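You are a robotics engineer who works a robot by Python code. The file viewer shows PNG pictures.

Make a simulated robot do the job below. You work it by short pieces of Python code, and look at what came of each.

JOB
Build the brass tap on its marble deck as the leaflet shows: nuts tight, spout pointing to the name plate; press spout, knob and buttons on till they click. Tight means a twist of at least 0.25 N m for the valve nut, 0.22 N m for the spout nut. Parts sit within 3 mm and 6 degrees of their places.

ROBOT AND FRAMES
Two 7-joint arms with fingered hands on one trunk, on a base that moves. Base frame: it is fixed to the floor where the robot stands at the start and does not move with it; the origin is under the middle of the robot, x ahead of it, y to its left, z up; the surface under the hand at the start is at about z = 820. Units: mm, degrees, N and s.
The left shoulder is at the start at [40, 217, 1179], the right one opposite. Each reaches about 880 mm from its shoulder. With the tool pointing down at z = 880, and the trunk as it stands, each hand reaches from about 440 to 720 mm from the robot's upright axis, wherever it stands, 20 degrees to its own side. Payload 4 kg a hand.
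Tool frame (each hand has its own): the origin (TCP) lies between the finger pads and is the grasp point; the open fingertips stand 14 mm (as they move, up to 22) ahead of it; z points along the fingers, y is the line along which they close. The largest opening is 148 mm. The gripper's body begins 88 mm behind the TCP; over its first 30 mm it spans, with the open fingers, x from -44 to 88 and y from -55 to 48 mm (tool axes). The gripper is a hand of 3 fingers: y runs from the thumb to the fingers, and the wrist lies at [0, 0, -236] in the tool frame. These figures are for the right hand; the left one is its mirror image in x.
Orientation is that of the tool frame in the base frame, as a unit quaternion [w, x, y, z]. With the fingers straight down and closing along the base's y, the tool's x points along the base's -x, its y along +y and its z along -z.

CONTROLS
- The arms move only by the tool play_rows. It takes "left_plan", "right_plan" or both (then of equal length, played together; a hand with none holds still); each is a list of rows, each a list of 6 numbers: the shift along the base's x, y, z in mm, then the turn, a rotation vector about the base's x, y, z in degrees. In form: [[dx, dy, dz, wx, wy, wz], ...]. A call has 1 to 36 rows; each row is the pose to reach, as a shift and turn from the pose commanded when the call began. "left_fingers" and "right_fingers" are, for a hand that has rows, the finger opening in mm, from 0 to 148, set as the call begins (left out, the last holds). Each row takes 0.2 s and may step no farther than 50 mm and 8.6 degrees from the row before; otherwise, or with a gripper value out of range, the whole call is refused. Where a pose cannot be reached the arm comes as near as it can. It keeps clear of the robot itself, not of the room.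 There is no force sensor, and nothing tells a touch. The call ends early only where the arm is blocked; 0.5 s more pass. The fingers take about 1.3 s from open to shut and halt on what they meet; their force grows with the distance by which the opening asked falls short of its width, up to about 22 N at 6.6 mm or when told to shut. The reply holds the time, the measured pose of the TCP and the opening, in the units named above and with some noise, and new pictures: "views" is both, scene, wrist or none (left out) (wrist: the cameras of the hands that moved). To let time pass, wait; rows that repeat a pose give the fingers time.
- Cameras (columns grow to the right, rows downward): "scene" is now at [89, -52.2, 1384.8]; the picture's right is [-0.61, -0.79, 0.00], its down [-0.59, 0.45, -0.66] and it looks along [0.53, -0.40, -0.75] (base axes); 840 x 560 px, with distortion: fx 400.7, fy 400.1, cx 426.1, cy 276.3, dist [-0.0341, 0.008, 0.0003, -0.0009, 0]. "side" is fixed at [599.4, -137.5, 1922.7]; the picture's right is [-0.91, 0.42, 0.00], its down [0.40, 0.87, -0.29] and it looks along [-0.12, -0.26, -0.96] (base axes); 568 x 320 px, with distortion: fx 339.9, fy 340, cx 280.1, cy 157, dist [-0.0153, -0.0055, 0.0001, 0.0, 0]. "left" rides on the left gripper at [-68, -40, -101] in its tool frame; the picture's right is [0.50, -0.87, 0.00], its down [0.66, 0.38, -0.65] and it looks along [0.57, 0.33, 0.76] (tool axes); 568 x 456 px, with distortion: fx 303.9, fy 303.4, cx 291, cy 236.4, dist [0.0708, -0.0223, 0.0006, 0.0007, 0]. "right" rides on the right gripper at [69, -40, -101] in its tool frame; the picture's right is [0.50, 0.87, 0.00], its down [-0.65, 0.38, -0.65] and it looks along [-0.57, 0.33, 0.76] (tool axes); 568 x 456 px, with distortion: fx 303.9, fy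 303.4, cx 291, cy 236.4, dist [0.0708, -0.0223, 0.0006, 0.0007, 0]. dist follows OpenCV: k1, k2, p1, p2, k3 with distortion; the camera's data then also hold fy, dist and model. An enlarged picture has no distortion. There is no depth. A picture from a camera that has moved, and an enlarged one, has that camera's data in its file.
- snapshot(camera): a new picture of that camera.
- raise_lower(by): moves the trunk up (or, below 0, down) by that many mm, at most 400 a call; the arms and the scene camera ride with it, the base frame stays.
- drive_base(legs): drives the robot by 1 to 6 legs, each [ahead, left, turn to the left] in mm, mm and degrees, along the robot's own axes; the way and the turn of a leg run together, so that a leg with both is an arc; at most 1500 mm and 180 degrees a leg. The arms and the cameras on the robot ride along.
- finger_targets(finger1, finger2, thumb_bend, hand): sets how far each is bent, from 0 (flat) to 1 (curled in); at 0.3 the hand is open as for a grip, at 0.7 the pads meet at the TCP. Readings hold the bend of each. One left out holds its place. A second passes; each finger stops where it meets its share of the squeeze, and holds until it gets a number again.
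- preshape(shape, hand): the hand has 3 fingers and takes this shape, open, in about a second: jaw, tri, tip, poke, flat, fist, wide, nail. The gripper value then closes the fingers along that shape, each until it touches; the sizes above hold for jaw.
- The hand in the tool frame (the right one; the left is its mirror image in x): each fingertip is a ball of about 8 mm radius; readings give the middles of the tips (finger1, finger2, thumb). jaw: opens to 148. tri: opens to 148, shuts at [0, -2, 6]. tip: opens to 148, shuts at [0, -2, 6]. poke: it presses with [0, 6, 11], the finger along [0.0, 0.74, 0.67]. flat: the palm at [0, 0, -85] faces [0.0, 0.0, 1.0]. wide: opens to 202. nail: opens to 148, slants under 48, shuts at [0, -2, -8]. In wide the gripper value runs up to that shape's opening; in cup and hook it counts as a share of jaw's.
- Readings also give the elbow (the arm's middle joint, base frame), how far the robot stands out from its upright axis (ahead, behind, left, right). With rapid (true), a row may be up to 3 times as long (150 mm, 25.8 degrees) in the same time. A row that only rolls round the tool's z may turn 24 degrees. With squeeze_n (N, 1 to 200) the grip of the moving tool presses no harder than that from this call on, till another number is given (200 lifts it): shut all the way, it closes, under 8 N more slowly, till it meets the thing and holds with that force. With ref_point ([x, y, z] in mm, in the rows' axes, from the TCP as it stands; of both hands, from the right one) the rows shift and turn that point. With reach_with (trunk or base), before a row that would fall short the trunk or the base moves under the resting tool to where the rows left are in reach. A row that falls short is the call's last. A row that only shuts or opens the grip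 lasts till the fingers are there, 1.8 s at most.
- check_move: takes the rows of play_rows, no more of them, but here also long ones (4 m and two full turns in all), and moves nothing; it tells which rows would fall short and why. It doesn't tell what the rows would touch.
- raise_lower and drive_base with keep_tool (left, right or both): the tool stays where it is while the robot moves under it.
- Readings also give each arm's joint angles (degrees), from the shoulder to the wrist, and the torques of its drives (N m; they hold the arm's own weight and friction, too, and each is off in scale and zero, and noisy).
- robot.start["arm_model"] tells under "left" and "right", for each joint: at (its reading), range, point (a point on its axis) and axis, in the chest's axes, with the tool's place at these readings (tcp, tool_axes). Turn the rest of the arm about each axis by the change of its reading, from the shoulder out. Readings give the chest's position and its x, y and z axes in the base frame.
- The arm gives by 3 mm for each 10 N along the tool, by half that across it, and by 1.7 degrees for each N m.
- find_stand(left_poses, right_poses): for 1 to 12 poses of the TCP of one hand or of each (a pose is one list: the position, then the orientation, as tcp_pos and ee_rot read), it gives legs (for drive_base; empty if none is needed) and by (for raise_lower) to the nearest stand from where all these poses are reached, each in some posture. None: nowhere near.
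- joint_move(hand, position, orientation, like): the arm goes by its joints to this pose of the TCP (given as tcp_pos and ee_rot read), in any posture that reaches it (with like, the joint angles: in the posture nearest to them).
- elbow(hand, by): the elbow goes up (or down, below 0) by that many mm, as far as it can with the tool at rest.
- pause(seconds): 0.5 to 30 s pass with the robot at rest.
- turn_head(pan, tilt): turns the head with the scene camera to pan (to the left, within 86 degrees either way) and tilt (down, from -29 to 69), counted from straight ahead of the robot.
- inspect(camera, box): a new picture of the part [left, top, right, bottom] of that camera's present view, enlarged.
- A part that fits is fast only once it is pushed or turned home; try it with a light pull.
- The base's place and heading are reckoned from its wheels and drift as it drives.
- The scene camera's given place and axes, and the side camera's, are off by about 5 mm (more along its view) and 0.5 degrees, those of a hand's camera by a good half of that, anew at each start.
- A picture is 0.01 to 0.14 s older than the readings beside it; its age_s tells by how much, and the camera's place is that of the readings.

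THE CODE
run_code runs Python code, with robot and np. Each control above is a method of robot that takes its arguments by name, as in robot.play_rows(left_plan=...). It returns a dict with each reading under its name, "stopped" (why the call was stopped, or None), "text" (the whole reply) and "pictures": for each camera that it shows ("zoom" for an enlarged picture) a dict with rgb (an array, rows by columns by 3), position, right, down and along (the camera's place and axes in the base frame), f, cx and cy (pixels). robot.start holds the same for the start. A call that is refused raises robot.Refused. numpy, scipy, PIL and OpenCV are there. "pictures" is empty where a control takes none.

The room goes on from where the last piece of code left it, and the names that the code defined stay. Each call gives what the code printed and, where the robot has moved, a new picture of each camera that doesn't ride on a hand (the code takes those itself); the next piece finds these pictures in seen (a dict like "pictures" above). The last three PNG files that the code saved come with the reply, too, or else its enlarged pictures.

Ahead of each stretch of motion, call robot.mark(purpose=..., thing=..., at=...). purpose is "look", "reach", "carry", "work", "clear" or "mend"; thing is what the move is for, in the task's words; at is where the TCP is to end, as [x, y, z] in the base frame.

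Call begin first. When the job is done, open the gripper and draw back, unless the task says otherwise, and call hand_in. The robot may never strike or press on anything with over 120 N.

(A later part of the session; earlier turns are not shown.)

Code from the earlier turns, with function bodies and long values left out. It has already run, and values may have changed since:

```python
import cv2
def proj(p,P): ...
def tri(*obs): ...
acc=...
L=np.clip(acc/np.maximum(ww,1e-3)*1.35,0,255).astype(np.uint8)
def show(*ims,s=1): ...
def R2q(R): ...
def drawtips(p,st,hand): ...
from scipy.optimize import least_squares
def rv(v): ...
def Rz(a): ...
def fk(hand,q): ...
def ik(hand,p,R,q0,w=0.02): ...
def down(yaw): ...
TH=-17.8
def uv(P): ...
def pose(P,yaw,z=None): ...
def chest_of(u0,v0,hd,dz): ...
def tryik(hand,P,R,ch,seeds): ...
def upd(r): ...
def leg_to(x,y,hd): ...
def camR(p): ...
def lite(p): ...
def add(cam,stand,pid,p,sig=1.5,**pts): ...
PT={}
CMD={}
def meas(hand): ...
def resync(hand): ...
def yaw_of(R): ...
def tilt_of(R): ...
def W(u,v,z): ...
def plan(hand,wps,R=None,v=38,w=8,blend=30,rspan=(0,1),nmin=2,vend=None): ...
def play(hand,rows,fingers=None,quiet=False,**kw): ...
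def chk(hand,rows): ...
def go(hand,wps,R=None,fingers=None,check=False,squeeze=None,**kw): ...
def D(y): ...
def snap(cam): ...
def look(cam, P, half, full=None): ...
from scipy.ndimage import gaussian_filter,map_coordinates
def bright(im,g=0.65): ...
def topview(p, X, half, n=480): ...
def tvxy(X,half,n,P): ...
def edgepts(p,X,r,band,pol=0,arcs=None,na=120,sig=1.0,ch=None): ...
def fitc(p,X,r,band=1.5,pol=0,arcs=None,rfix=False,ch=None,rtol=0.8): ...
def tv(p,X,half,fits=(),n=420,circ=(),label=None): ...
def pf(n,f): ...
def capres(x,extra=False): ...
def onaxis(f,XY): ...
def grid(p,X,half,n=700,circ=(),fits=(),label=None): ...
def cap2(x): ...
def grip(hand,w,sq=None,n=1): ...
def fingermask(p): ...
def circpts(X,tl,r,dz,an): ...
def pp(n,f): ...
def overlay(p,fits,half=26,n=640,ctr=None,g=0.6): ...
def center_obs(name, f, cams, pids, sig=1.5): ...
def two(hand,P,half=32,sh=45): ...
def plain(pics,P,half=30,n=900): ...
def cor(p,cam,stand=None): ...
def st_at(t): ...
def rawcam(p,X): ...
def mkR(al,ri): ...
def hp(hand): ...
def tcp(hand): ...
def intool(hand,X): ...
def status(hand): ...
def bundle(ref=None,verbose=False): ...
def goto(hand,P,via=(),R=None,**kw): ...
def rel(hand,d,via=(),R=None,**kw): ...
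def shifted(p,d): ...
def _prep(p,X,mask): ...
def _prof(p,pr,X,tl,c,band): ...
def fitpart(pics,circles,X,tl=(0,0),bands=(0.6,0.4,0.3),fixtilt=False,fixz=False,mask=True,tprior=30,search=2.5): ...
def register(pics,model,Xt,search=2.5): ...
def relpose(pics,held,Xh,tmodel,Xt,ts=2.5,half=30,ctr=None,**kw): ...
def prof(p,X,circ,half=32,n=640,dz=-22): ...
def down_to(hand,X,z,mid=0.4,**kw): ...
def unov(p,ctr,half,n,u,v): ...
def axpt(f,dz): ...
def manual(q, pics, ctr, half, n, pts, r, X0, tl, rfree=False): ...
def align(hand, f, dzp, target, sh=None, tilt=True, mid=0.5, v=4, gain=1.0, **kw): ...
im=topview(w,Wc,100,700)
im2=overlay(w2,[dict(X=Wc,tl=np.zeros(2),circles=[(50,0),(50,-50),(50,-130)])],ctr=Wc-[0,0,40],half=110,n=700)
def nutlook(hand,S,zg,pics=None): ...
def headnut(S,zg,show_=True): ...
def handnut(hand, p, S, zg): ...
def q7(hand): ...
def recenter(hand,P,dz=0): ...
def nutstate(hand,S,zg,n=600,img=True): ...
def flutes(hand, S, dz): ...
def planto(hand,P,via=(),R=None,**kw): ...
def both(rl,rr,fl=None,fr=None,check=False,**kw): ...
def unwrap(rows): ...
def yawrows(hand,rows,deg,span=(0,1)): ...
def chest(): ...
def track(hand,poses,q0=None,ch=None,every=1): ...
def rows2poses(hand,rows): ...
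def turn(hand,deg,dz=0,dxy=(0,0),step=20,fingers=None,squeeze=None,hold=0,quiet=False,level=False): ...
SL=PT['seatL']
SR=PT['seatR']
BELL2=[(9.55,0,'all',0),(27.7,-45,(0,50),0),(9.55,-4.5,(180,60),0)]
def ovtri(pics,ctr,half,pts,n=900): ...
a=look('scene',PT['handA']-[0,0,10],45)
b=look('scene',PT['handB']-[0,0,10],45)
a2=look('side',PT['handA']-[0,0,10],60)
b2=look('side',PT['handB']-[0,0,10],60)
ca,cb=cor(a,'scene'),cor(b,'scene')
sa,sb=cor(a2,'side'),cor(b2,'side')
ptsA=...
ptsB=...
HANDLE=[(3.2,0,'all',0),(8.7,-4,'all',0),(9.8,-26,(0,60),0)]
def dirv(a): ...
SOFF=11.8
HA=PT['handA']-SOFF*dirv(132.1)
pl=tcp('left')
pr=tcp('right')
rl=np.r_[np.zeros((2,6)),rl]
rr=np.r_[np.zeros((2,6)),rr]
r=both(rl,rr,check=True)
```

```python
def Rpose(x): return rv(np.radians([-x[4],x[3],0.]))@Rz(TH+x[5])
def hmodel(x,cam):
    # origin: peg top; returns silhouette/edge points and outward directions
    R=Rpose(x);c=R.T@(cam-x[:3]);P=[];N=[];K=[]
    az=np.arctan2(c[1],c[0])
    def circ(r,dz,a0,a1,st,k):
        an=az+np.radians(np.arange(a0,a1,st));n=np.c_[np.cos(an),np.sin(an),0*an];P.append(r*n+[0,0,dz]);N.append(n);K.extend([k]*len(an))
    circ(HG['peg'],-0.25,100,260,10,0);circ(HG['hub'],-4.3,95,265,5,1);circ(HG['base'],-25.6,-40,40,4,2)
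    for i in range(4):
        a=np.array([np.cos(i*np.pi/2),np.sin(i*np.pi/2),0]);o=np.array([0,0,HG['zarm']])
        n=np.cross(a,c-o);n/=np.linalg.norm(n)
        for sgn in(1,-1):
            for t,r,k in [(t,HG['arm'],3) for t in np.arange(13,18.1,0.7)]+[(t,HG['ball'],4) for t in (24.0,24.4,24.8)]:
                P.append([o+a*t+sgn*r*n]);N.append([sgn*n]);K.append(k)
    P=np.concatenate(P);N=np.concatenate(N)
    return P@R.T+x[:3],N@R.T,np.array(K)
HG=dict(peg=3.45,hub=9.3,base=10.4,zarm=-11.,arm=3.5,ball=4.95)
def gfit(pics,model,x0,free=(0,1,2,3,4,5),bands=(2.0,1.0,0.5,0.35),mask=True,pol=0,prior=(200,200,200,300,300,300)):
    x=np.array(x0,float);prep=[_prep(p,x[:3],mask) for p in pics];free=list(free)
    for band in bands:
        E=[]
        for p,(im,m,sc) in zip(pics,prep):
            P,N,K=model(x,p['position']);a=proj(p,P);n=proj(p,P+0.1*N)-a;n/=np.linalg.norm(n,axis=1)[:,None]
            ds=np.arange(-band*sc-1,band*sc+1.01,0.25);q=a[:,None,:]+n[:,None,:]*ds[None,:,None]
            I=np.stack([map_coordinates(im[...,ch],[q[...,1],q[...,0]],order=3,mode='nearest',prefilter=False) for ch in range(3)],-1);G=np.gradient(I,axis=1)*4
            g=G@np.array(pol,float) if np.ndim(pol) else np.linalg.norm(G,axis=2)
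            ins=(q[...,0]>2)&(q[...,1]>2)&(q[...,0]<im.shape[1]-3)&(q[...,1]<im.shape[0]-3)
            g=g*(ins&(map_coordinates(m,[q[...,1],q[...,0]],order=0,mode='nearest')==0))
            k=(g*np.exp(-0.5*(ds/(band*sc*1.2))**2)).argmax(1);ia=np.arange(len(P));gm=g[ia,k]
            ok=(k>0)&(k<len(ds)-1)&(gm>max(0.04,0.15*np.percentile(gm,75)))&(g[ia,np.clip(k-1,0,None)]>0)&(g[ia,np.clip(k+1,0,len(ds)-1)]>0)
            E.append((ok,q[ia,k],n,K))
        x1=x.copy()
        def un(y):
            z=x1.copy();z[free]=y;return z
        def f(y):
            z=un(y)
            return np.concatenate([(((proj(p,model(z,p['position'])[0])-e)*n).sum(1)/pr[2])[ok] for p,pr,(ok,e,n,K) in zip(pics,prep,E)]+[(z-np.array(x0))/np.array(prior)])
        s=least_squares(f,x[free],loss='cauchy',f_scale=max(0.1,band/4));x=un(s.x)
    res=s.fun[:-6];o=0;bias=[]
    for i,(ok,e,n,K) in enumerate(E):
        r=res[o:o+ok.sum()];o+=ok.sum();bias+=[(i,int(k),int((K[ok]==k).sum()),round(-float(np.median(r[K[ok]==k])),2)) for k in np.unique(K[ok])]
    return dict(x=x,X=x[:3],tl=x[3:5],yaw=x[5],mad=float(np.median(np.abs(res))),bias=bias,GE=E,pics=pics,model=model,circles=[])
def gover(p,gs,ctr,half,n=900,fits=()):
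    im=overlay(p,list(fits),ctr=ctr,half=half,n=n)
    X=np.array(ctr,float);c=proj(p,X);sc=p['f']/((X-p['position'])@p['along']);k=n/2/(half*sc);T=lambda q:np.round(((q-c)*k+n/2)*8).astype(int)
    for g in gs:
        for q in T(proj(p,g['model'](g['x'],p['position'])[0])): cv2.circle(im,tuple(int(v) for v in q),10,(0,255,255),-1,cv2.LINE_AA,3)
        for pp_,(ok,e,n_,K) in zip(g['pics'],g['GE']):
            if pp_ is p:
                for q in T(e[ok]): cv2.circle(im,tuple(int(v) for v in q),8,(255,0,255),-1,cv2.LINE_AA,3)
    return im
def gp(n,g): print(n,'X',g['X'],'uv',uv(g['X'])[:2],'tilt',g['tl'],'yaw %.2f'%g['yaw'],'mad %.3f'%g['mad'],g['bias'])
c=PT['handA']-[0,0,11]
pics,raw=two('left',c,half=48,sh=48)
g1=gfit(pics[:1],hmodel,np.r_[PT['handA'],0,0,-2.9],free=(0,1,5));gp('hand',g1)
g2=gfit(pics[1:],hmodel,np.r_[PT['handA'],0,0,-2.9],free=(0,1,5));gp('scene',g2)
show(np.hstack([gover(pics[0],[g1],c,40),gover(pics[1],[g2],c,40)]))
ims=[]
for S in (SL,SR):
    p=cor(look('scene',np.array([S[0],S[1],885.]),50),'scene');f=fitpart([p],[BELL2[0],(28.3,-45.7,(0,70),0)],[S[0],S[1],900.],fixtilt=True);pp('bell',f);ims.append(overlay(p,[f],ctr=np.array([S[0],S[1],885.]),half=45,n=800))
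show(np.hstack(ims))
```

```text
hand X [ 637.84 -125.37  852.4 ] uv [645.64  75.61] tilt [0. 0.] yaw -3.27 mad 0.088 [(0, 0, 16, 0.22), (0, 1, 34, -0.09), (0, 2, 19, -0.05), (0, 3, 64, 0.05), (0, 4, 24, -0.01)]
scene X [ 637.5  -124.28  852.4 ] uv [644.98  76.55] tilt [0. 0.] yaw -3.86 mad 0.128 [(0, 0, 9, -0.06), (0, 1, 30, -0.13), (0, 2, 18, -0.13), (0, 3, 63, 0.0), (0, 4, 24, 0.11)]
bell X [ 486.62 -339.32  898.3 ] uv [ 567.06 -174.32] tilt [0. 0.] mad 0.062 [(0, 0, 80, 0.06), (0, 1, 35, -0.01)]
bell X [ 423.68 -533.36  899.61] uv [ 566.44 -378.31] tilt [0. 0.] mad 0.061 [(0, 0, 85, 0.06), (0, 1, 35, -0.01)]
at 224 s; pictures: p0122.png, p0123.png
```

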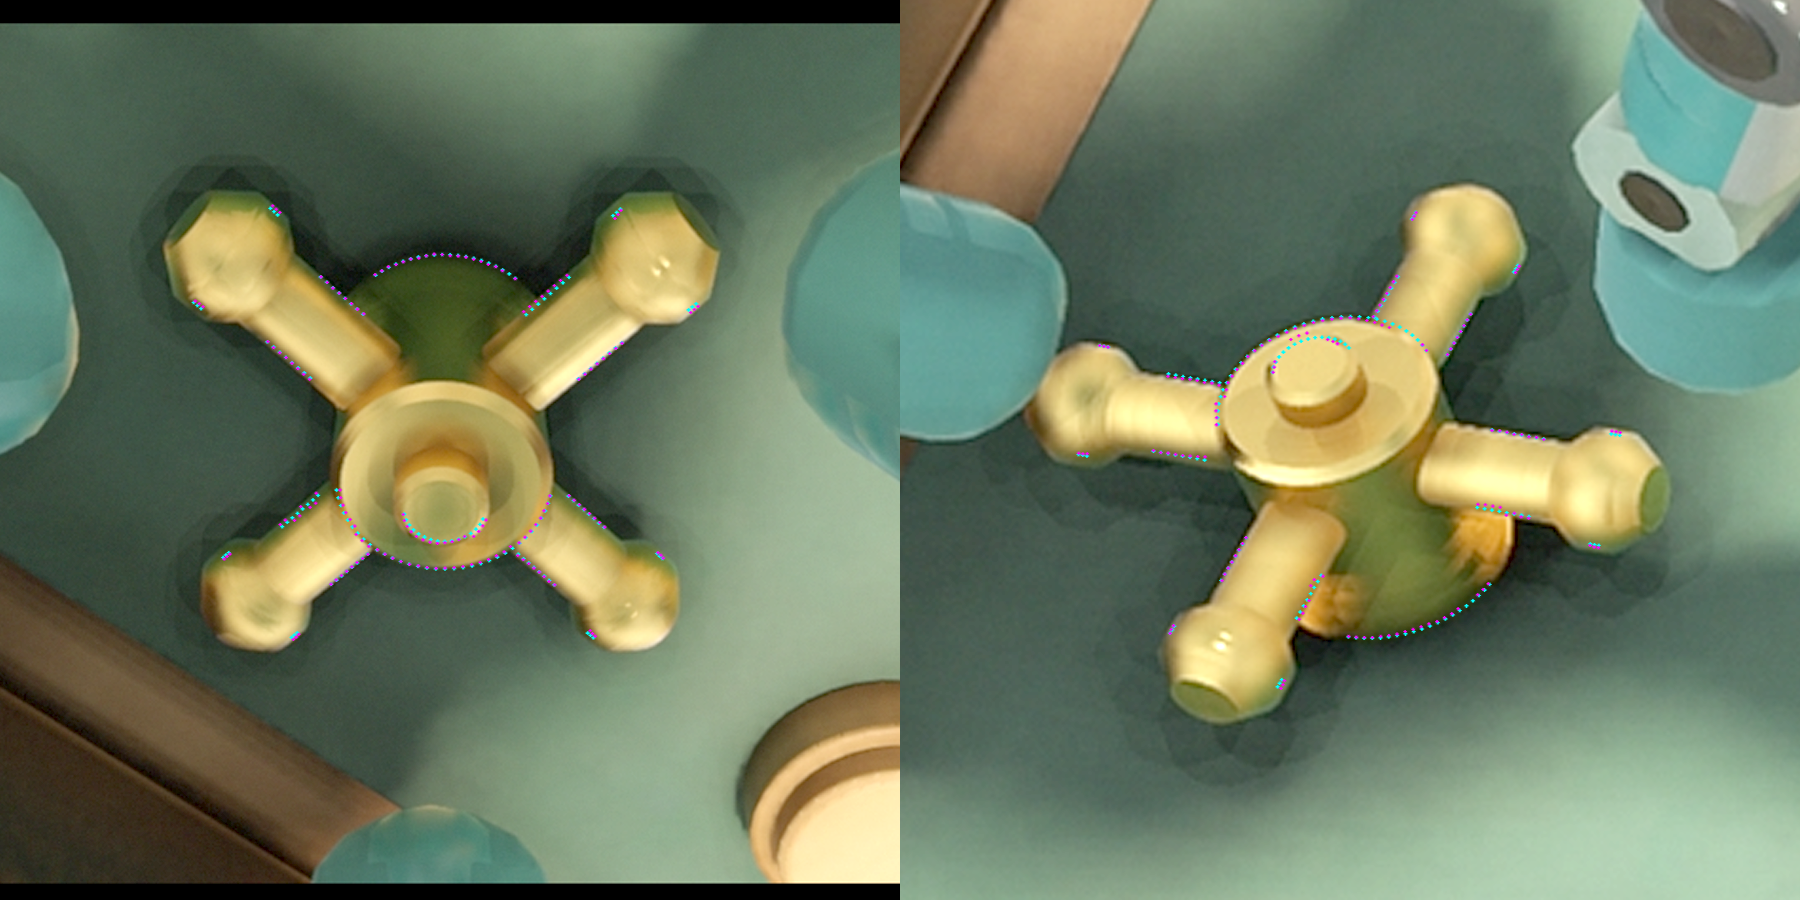

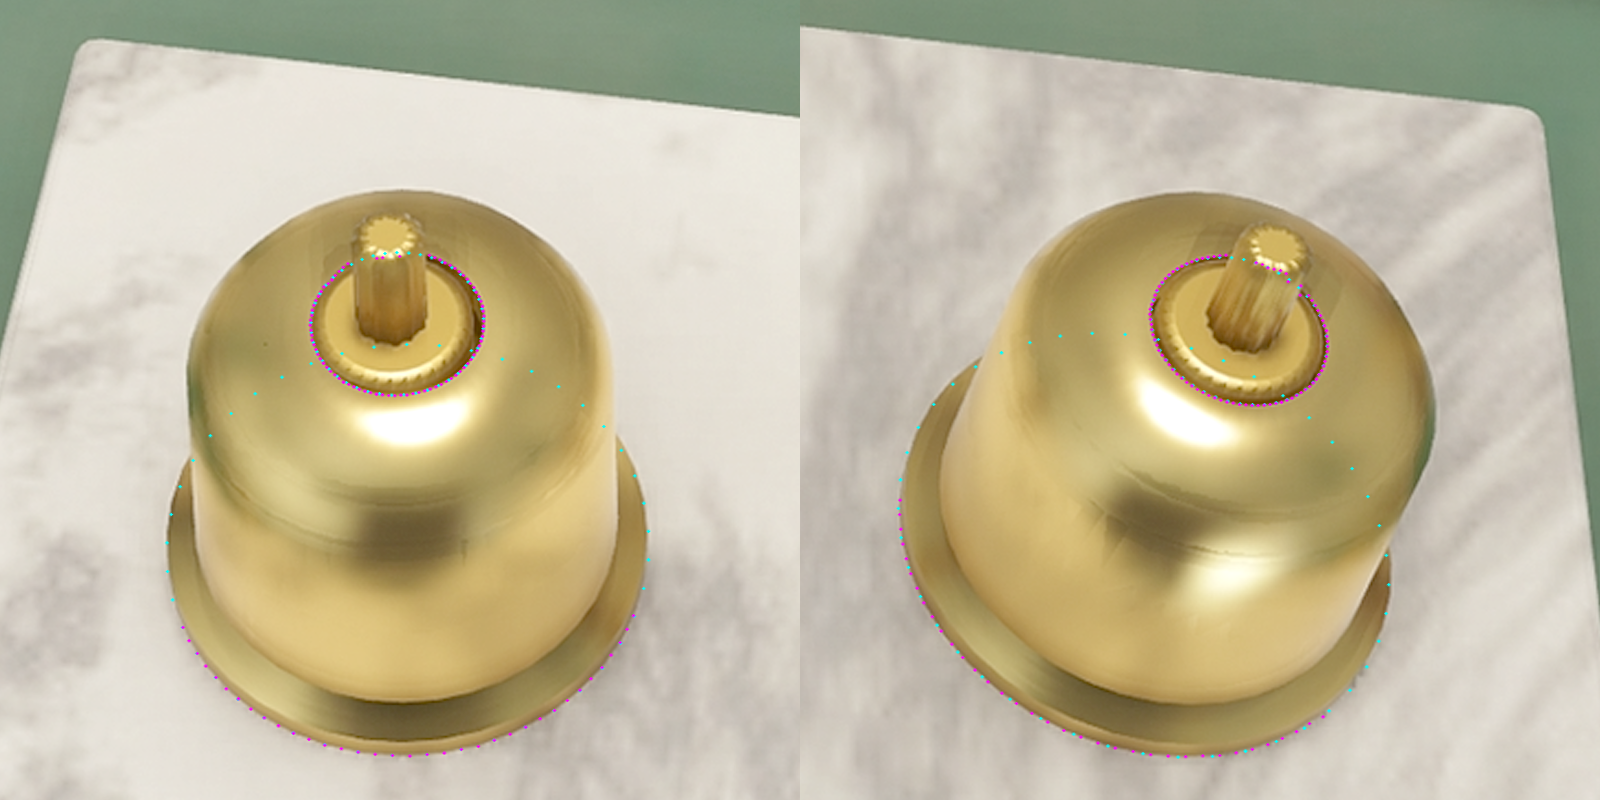

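```python
T=g1['X']-SOFF*dirv(135+g1['yaw'])
down_to('left',T,851,v=12,R=rv(np.radians([0,0,-0.4]))@CMD['left'][1])
pics,raw=two('left',c,half=48,sh=48)
g1=gfit(pics[:1],hmodel,g1['x'],free=(0,1,2,5));gp('hand',g1);print('intool',intool('left',g1['X']), 'want',SOFF*np.array([np.cos(np.radians(30)),0.5]))
g3=gfit(pics,hmodel,g1['x'],free=(0,1,2,5));gp('both',g3);print('intool',intool('left',g3['X']))
show(np.hstack([gover(pics[0],[g1],c,45),gover(pics[1],[g3],c,45)]))
```

```text
shift [ -0.83  -2.06 -33.81]
t=226.1 left p=[ 641.86 -137.57  851.02] lag=[-0.73  1.33  1.82] yaw'=-18.2 tilt=[-0.13 -0.12] w=53.3 q=[  98.   48. -119.   95. -108.   78.  -85.] elbow_uv=[ 447.  223. 1199.]
   tips=[[-29.3, 17.3, 5.4], [31.4, 17.1, 5.7], [0.6, -34.9, 6.2]] tq=[16.87, -1.74, 5.91, -0.35, 0.04, -0.22, 0.07]
hand X [ 637.61 -126.    851.92] uv [645.6   74.94] tilt [0. 0.] yaw -2.86 mad 0.103 [(0, 0, 16, 0.25), (0, 1, 34, -0.02), (0, 2, 19, -0.01), (0, 3, 64, 0.06), (0, 4, 24, -0.05)]
intool [10.24  6.84 -0.92] want [10.22  5.9 ]
both X [ 638.04 -124.28  851.38] uv [645.48  76.72] tilt [0. 0.] yaw -2.80 mad 0.138 [(0, 0, 15, -0.0), (0, 1, 29, -0.12), (0, 2, 18, 0.02), (0, 3, 57, 0.1), (0, 4, 22, 0.07), (1, 0, 8, 0.16), (1, 1, 28, -0.0), (1, 2, 18, -0.18), (1, 3, 64, 0.01), (1, 4, 21, 0.02)]
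intool [10.91  8.49 -0.38]
at 226 s; pictures: scene, side, p0124.png
```

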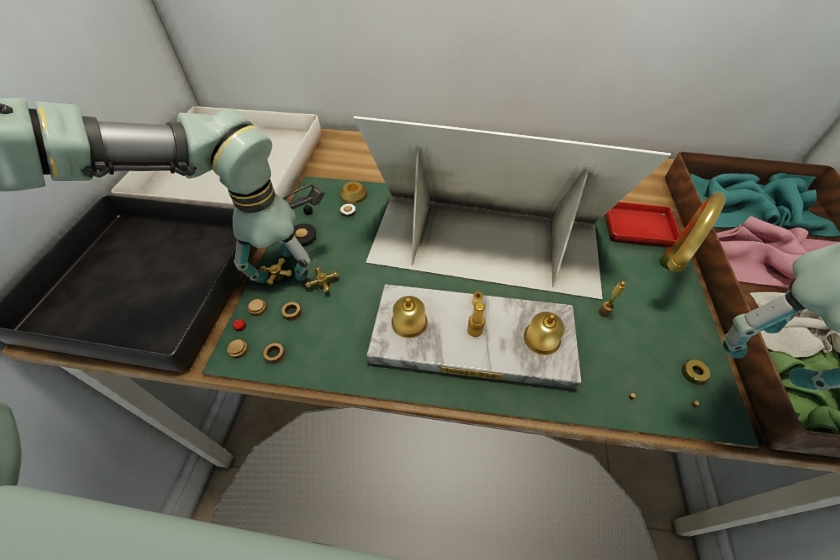

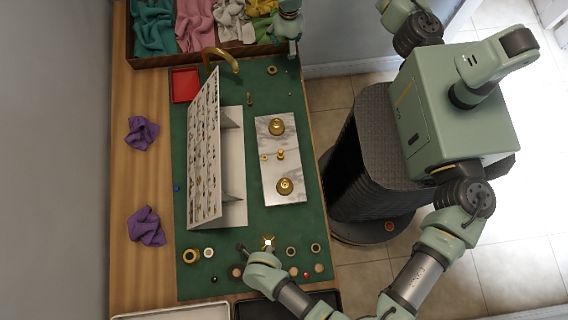

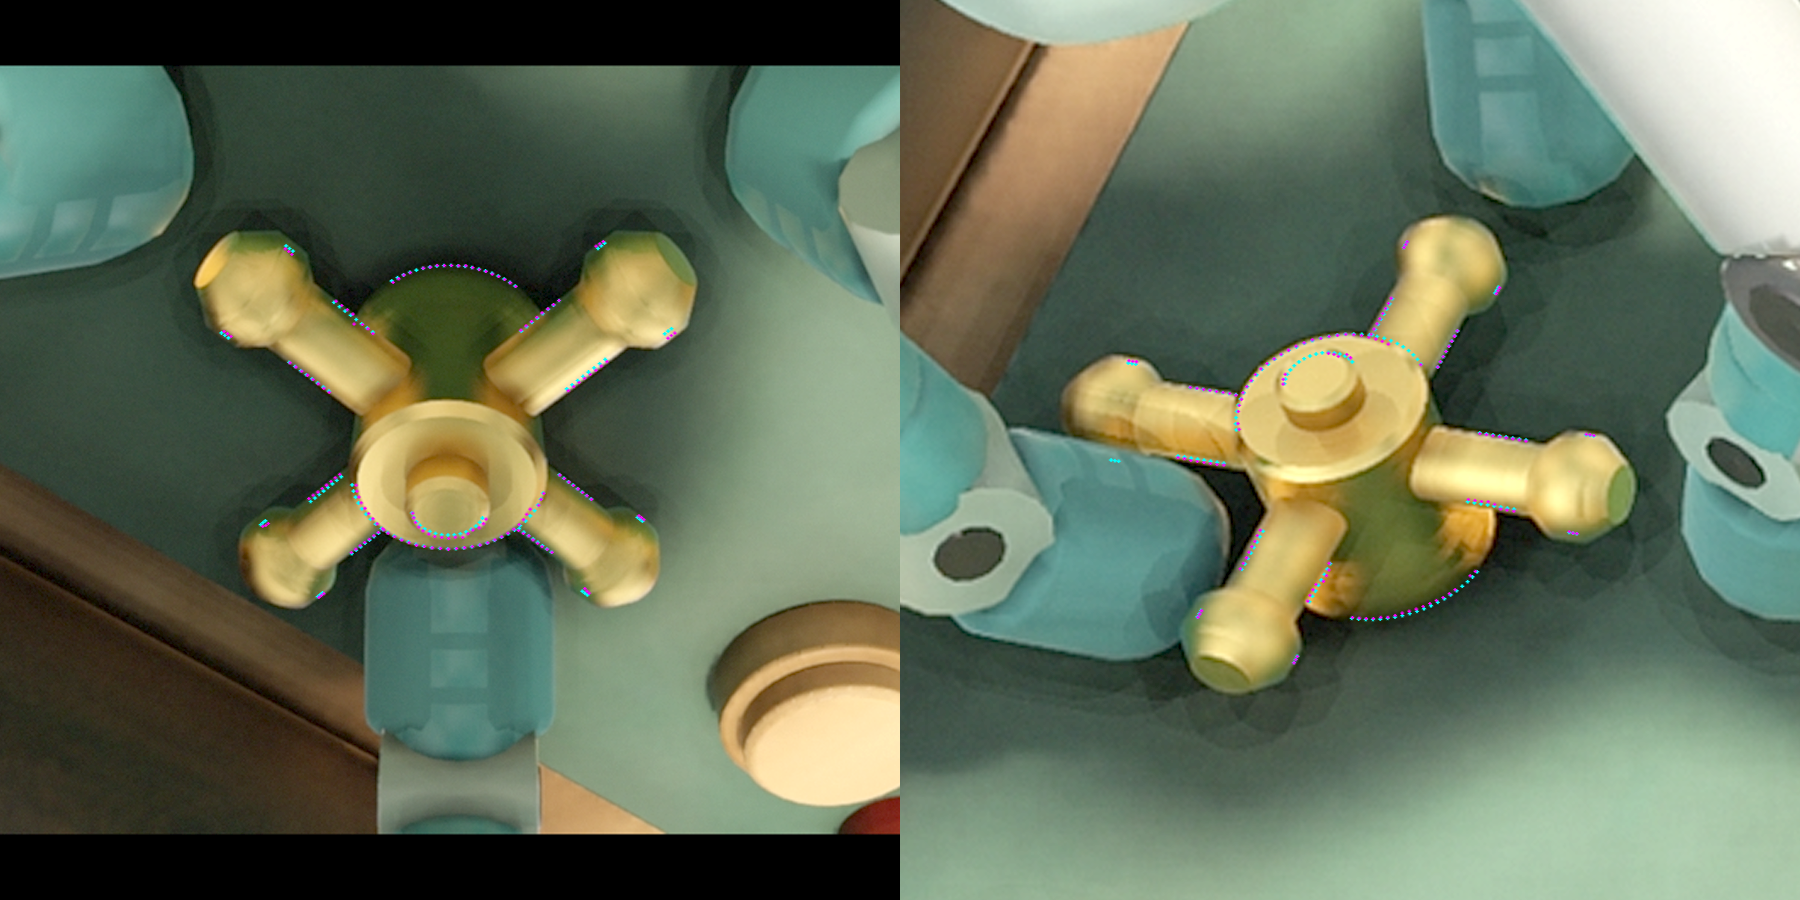

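```python
d=hp('left')[1]@np.array([0,0.9,0]);d[2]=0
play('left',[np.r_[d,0,0,0]]*8,fingers=0,squeeze_n=7)
pics,raw=two('left',c,half=48,sh=48)
g1=gfit(pics[:1],hmodel,g1['x']);gp('hand',g1);print('intool',intool('left',g1['X']))
g3=gfit(pics[1:],hmodel,g3['x'],free=(0,1,3,4,5));gp('scene',g3)
show(np.hstack([gover(pics[0],[g1],c,45),gover(pics[1],[g3],c,45)]))
```

```text
t=228.2 left p=[ 642.34 -136.03  851.7 ] lag=[1.85 0.7  2.22] yaw'=-18.4 tilt=[-0.22 -0.1 ] w=39.1 q=[  98.   48. -119.   95. -108.   78.  -86.] elbow_uv=[ 447.  223. 1199.]
   tips=[[-22.8, 13.3, 5.0], [24.5, 13.5, 5.4], [-0.1, -26.2, 6.2]] tq=[17.57, -1.51, 6.31, -0.27, -0.03, -0.24, 0.08]
hand X [ 638.17 -124.71  852.13] uv [645.74  76.35] tilt [-0.63  2.41] yaw -3.05 mad 0.098 [(0, 0, 16, 0.14), (0, 1, 34, 0.02), (0, 2, 20, -0.03), (0, 3, 64, -0.01), (0, 4, 24, 0.0)]
intool [10.05  6.67 -0.43]
scene X [ 639.03 -124.3   851.38] uv [646.44  77.  ] tilt [-1.27  0.74] yaw -2.87 mad 0.067 [(0, 0, 9, -0.0), (0, 1, 28, -0.02), (0, 2, 20, -0.05), (0, 3, 56, 0.01), (0, 4, 21, 0.16)]
at 228 s; pictures: scene, side, p0125.png
```

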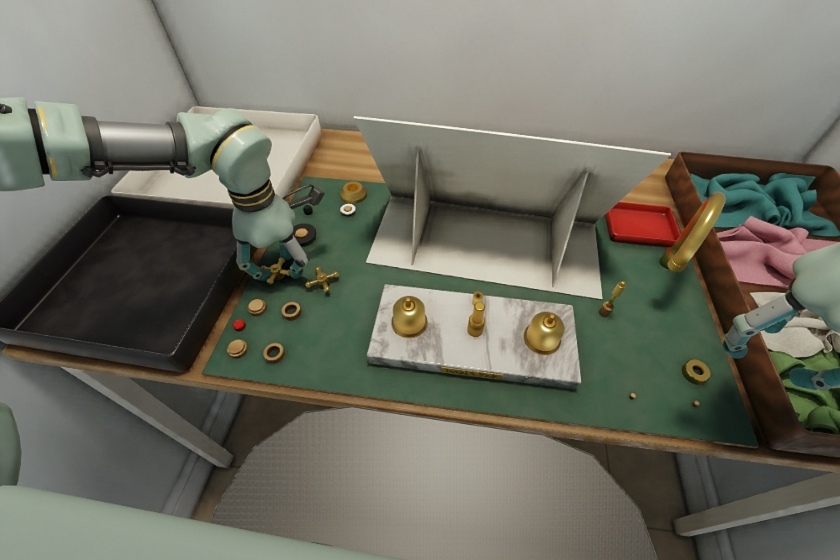

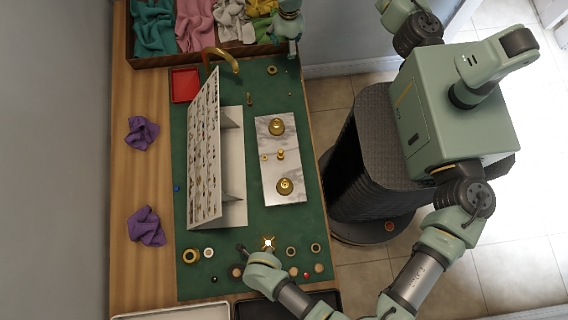

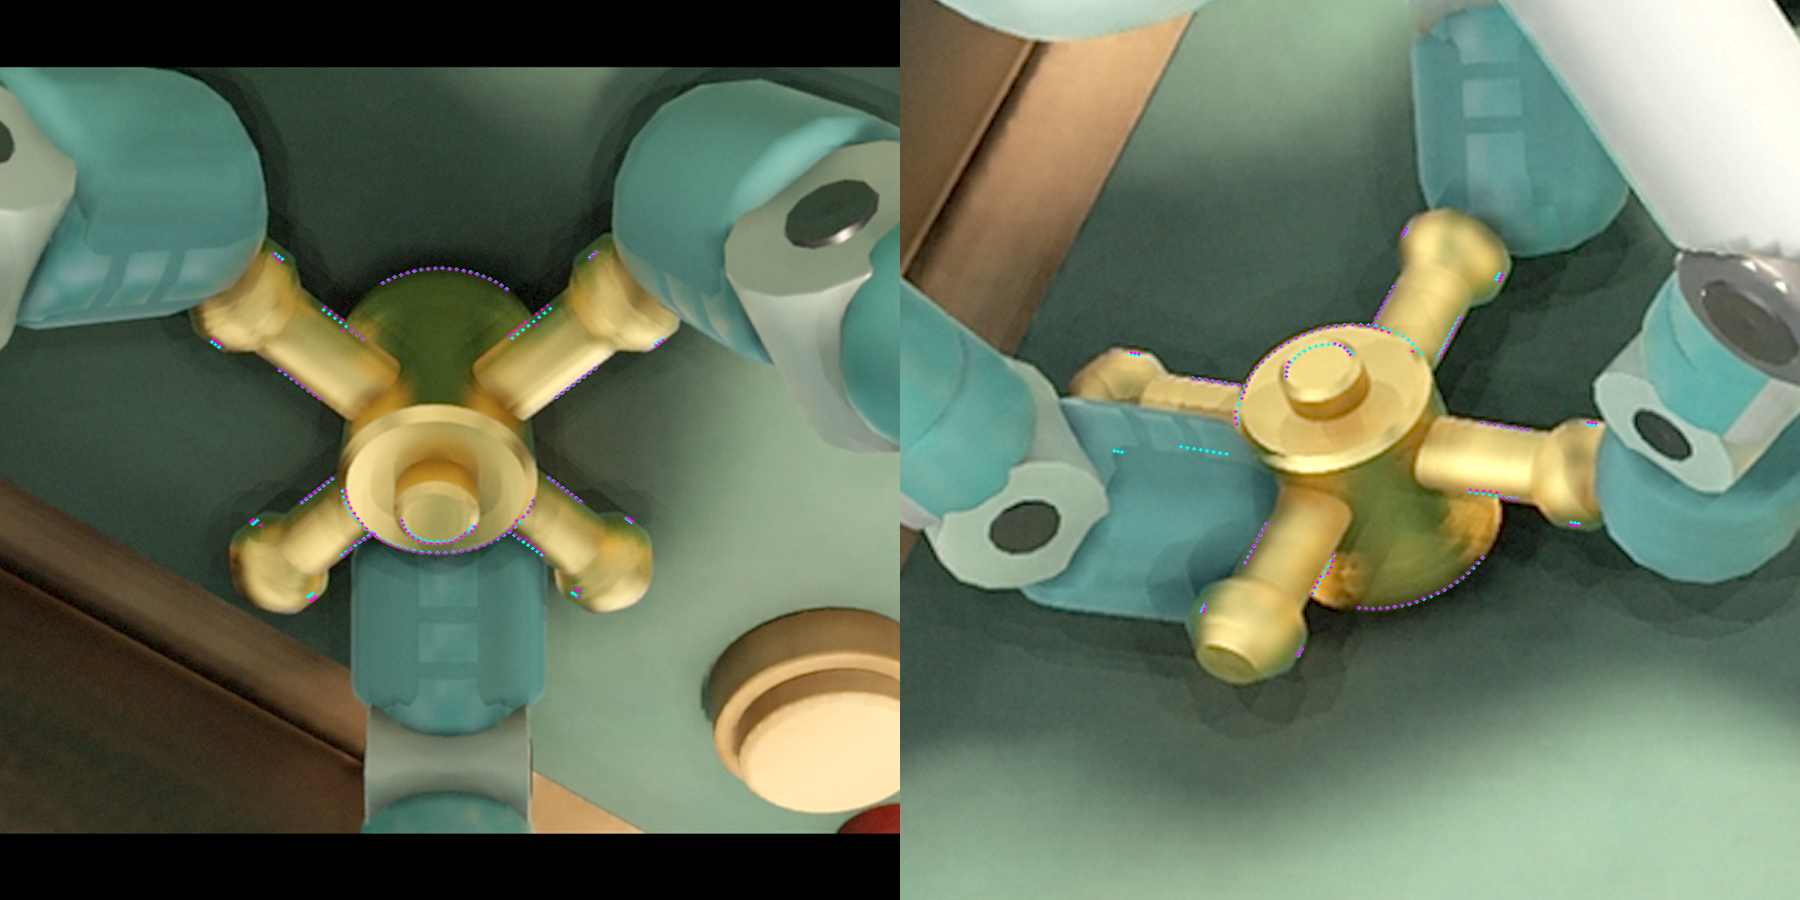

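```python
hin=intool('left',g1['X']);Rn=D(-15.1)
T=np.array([SL[0],SL[1],953.])-Rn@hin;pl=tcp('left')
robot.mark(purpose='carry',thing='cross handle',at=[float(T[0]),float(T[1]),927.])
goto('left',T,via=[[pl[0],pl[1],925],(pl+T)/2*[1,1,0]+[0,0,968]],R=Rn,v=30,blend=30,rspan=(0.2,0.9))
def hlook(S,yaw0=0.):
    p,R=hp('left');X0=p+R@hin;c=np.array([S[0],S[1],(X0[2]+905)/2])
    pics,raw=two('left',c,half=48,sh=48)
    q,gs=register(pics,BTOP,[S[0],S[1],899.7]);sh=q[0]['position']-pics[0]['position']
    g=gfit(q[:1],hmodel,np.r_[X0+sh,0,0,yaw0]);gp('hand',g)
    g=gfit(q,hmodel,g['x'],bands=(1.5,0.8,0.5,0.35));gp('both',g);g['sh']=sh
    print('base',axpt(g,-26)-[S[0],S[1],917],'intool',intool('left',g['X']-sh))
    show(np.hstack([gover(p,[g],c,42,fits=[f]) for p,f in zip(q,gs)]))
    return g,q
BTOP=[(9.55,0,(0,110),0),(28.3,-45.7,(0,50),0)]
g,q=hlook(SL)
```

```text
t=232.2 left p=[ 487.8  -349.91  953.13] lag=[0.3  0.96 1.31] yaw'=-15.0 tilt=[ 0.02 -0.13] w=39.1 q=[ 105.   23. -108.  112. -107.   88.  -45.] elbow_uv=[ 521.   85. 1258.]
   tips=[[-22.8, 13.3, 5.0], [24.5, 13.5, 5.4], [0.4, -25.7, 4.5]] tq=[17.59, 0.08, 6.33, -0.39, -0.11, -0.3, 0.1]
 reg 0 [-1.74 -1.3   0.  ] mad 0.04 [(0, 0, 55, 0.04)]
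 reg 1 [ 0.45 -0.15  0.  ] mad 0.05 [(0, 0, 48, 0.01), (0, 1, 12, -0.11)]
hand X [ 485.61 -338.35  954.6 ] uv [ 565.79 -173.7 ] tilt [0.03 1.81] yaw 0.98 mad 0.064 [(0, 0, 16, 0.24), (0, 1, 34, -0.01), (0, 2, 19, -0.01), (0, 3, 64, -0.03), (0, 4, 24, 0.21)]
both X [ 484.72 -337.61  953.  ] uv [ 564.72 -173.27] tilt [-0.82  1.41] yaw 0.26 mad 0.102 [(0, 0, 15, 0.32), (0, 1, 32, 0.24), (0, 2, 19, -0.01), (0, 3, 64, 0.02), (0, 4, 22, 0.25), (1, 0, 16, 0.12), (1, 1, 32, 0.04), (1, 2, 15, 0.18), (1, 3, 48, 0.02), (1, 4, 21, 0.25)]
base [-0.15  0.87 10.01] intool [10.01  6.65  0.1 ]
at 232 s; pictures: scene, side, p0126.png
```

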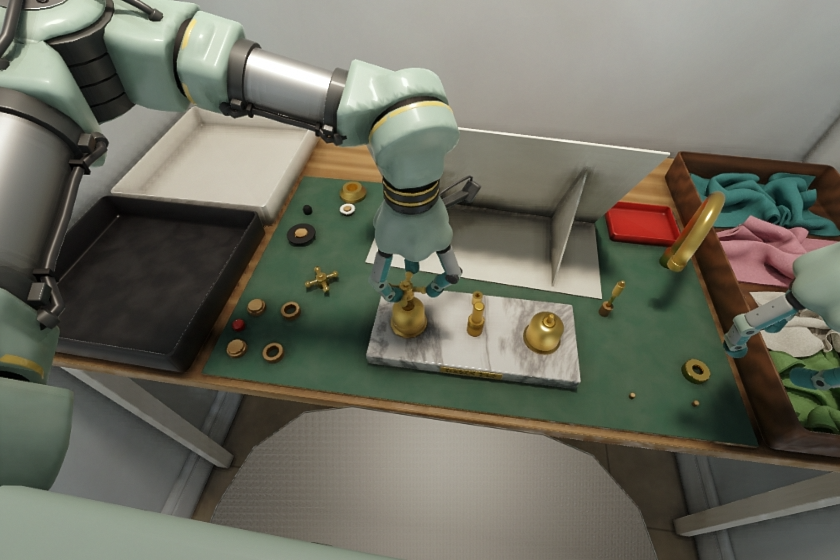

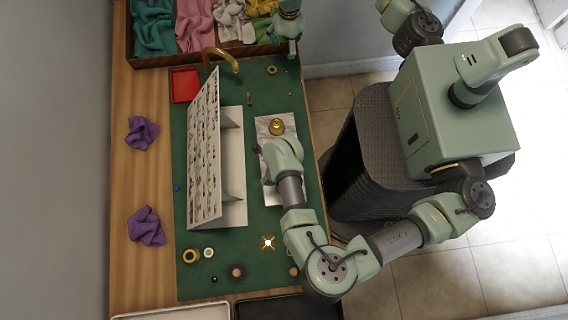

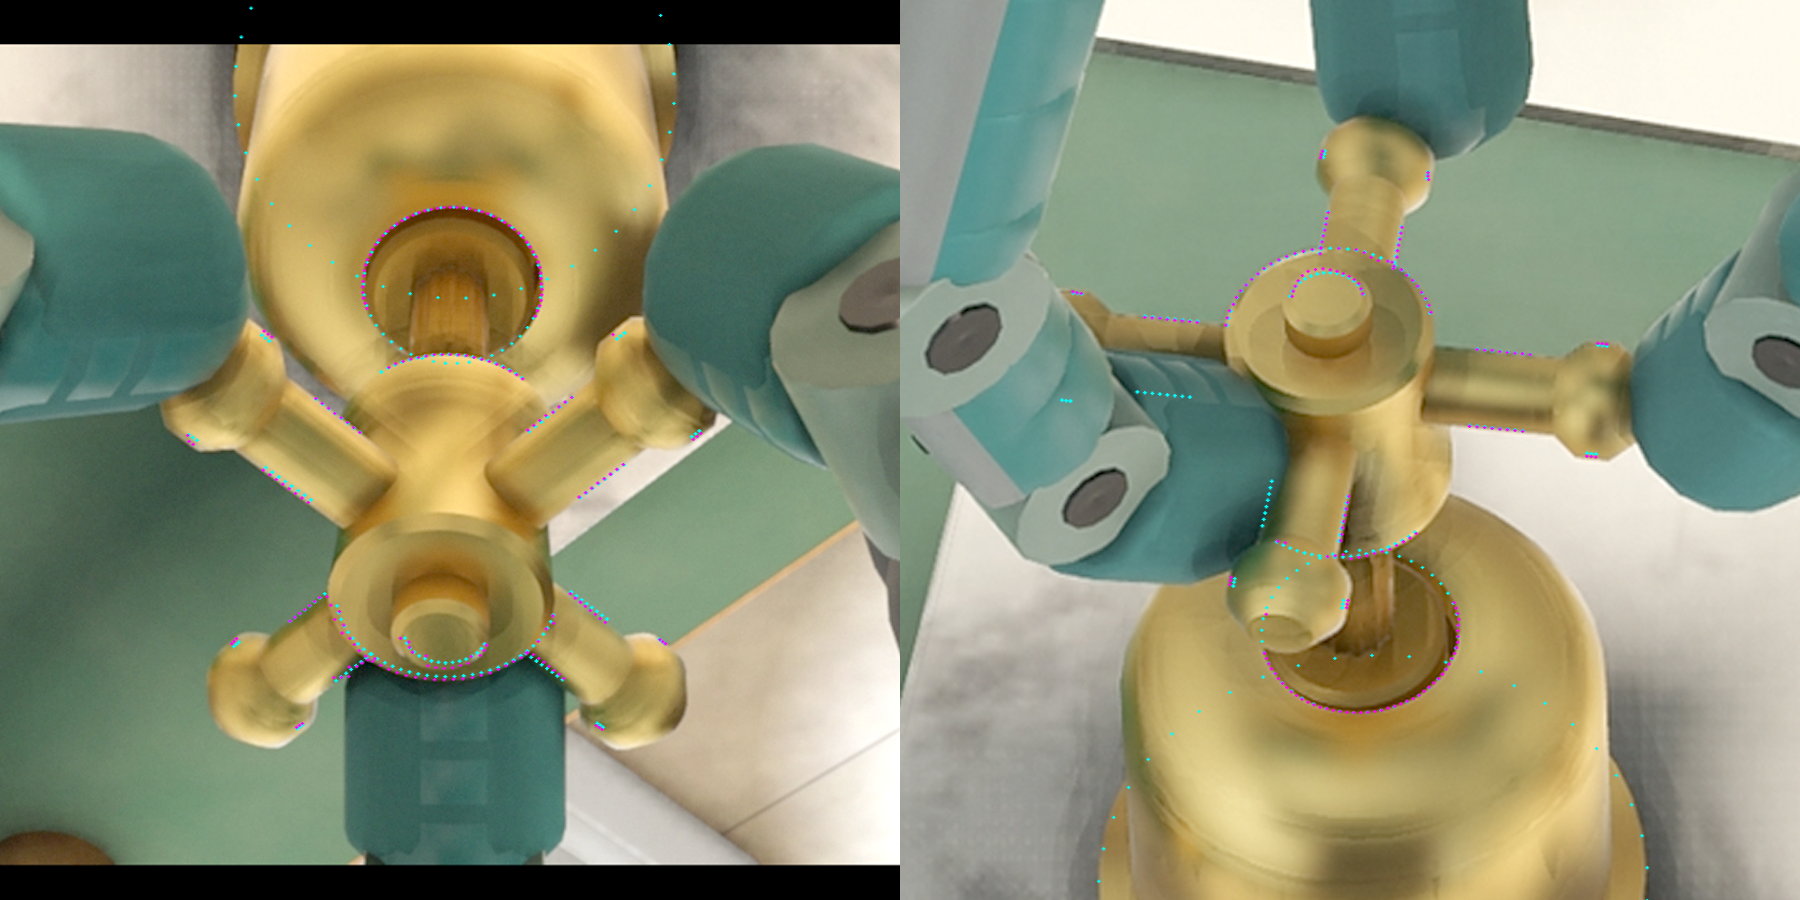

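```python
STL=np.array([SL[0]+0.18,SL[1]+0.57,917.])
align('left',g,-26,STL+[0,0,2.5])
g,q=hlook(SL)
```

```text
align shift [ 0.7  -0.94 -7.84] turn [1.41 0.82 0.  ]
t=233.2 left p=[ 489.58 -349.2   944.8 ] lag=[0.6  2.4  1.44] yaw'=-15.0 tilt=[-0.72  1.59] w=39.1 q=[ 105.   22. -108.  110. -106.   89.  -46.] elbow_uv=[ 523.   76. 1256.]
   tips=[[-22.8, 13.3, 5.0], [24.5, 13.5, 5.4], [0.4, -25.7, 4.5]] tq=[17.7, -0.39, 6.54, -0.91, -0.09, -0.36, 0.07]
 reg 0 [-0.81  0.13  0.  ] mad 0.03 [(0, 0, 55, 0.03)]
 reg 1 [ 0.47 -0.19  0.  ] mad 0.06 [(0, 0, 40, 0.01), (0, 1, 12, -0.06)]
hand X [ 486.72 -339.55  946.98] uv [ 567.22 -174.51] tilt [ 1.04 -0.49] yaw 0.67 mad 0.044 [(0, 0, 16, 0.29), (0, 1, 30, -0.02), (0, 2, 20, -0.03), (0, 3, 64, 0.03), (0, 4, 24, 0.3)]
both X [ 486.73 -338.98  946.7 ] uv [ 567.06 -173.96] tilt [1.46 0.93] yaw 1.34 mad 0.105 [(0, 0, 15, 0.19), (0, 1, 33, -0.01), (0, 2, 20, -0.06), (0, 3, 64, -0.02), (0, 4, 24, 0.18), (1, 0, 14, 0.0), (1, 1, 20, -0.24), (1, 2, 18, 0.05), (1, 3, 43, -0.03), (1, 4, 21, -0.02)]
base [ 0.82 -0.29  3.72] intool [ 8.74  6.74 -1.57]
at 233 s; pictures: scene, side, p0127.png
```

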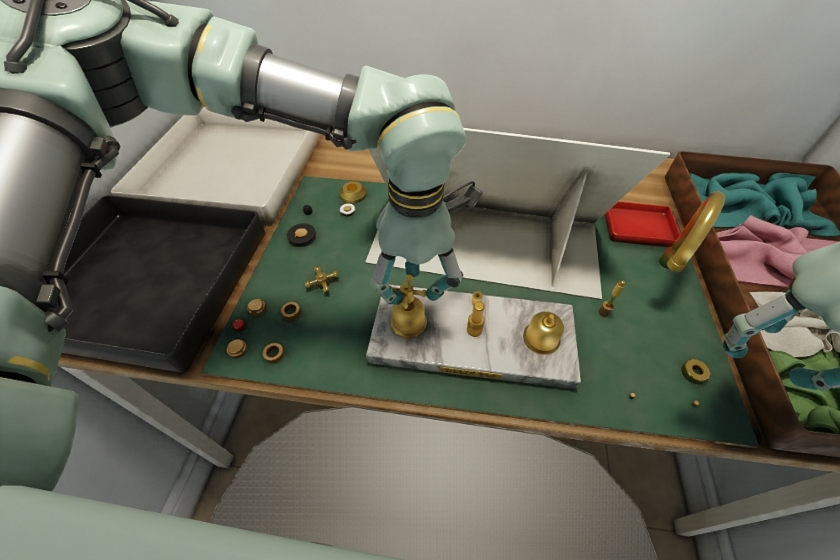

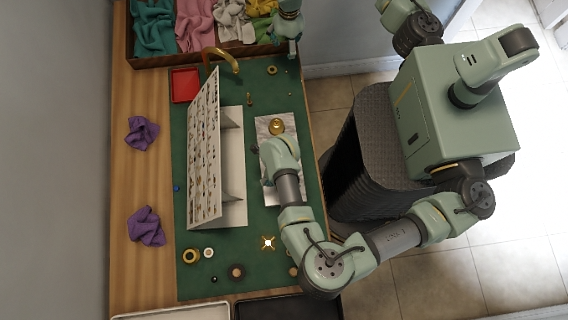

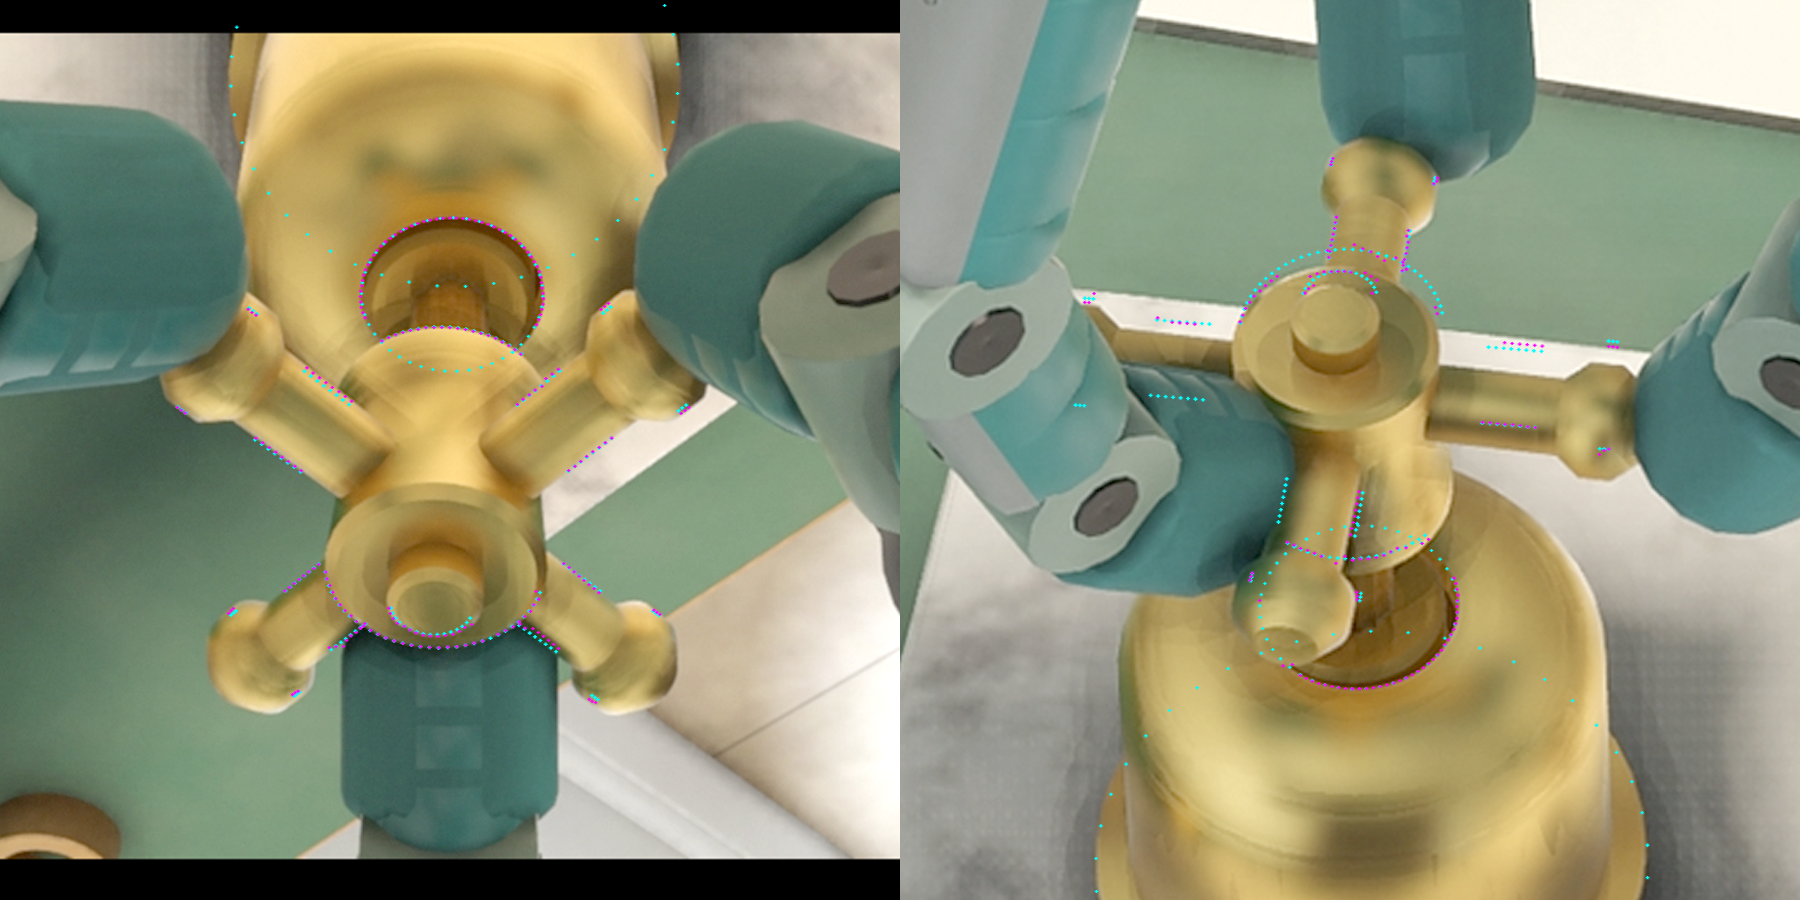

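```python
HG.update(ball=5.15,peg=3.7)
hin=np.array([10.01,6.65,0.1])
def hlook(S,yaw0=0.,tl0=(0,0),dz=0):
    p,R=hp('left');X0=p+R@hin+[0,0,dz];c=np.array([S[0],S[1],(X0[2]+905)/2])
    pics,raw=two('left',c,half=48,sh=48)
    q,gs=register(pics,BTOP,[S[0],S[1],899.7]);sh=q[0]['position']-pics[0]['position']
    g=gfit(q,hmodel,np.r_[X0+sh,tl0,yaw0],free=(0,1,2),bands=(2,1.2,0.8))
    g=gfit(q,hmodel,g['x'],bands=(0.8,0.5,0.35));gp('both',g);g['sh']=sh
    print('base',axpt(g,-26)-[S[0],S[1],917],'intool',intool('left',g['X']-sh))
    show(np.hstack([gover(p,[g],c,42,fits=[f]) for p,f in zip(q,gs)]))
    return g,q
g,q=hlook(SL)
```

```text
reg 0 [-0.82  0.13  0.  ] mad 0.03 [(0, 0, 55, 0.03)]
 reg 1 [ 0.46 -0.19  0.  ] mad 0.01 [(0, 0, 40, 0.0), (0, 1, 12, -0.12)]
both X [ 485.74 -338.3   945.24] uv [ 565.9  -173.61] tilt [ 0.13 -0.09] yaw 0.13 mad 0.108 [(0, 0, 16, 0.2), (0, 1, 33, 0.2), (0, 2, 20, 0.05), (0, 3, 64, 0.02), (0, 4, 24, 0.25), (1, 0, 13, 0.18), (1, 1, 32, 0.05), (1, 2, 10, 0.16), (1, 3, 48, 0.01), (1, 4, 21, 0.11)]
base [0.44 0.86 2.24] intool [ 9.91  6.74 -0.08]
at 233 s; pictures: p0128.png
```

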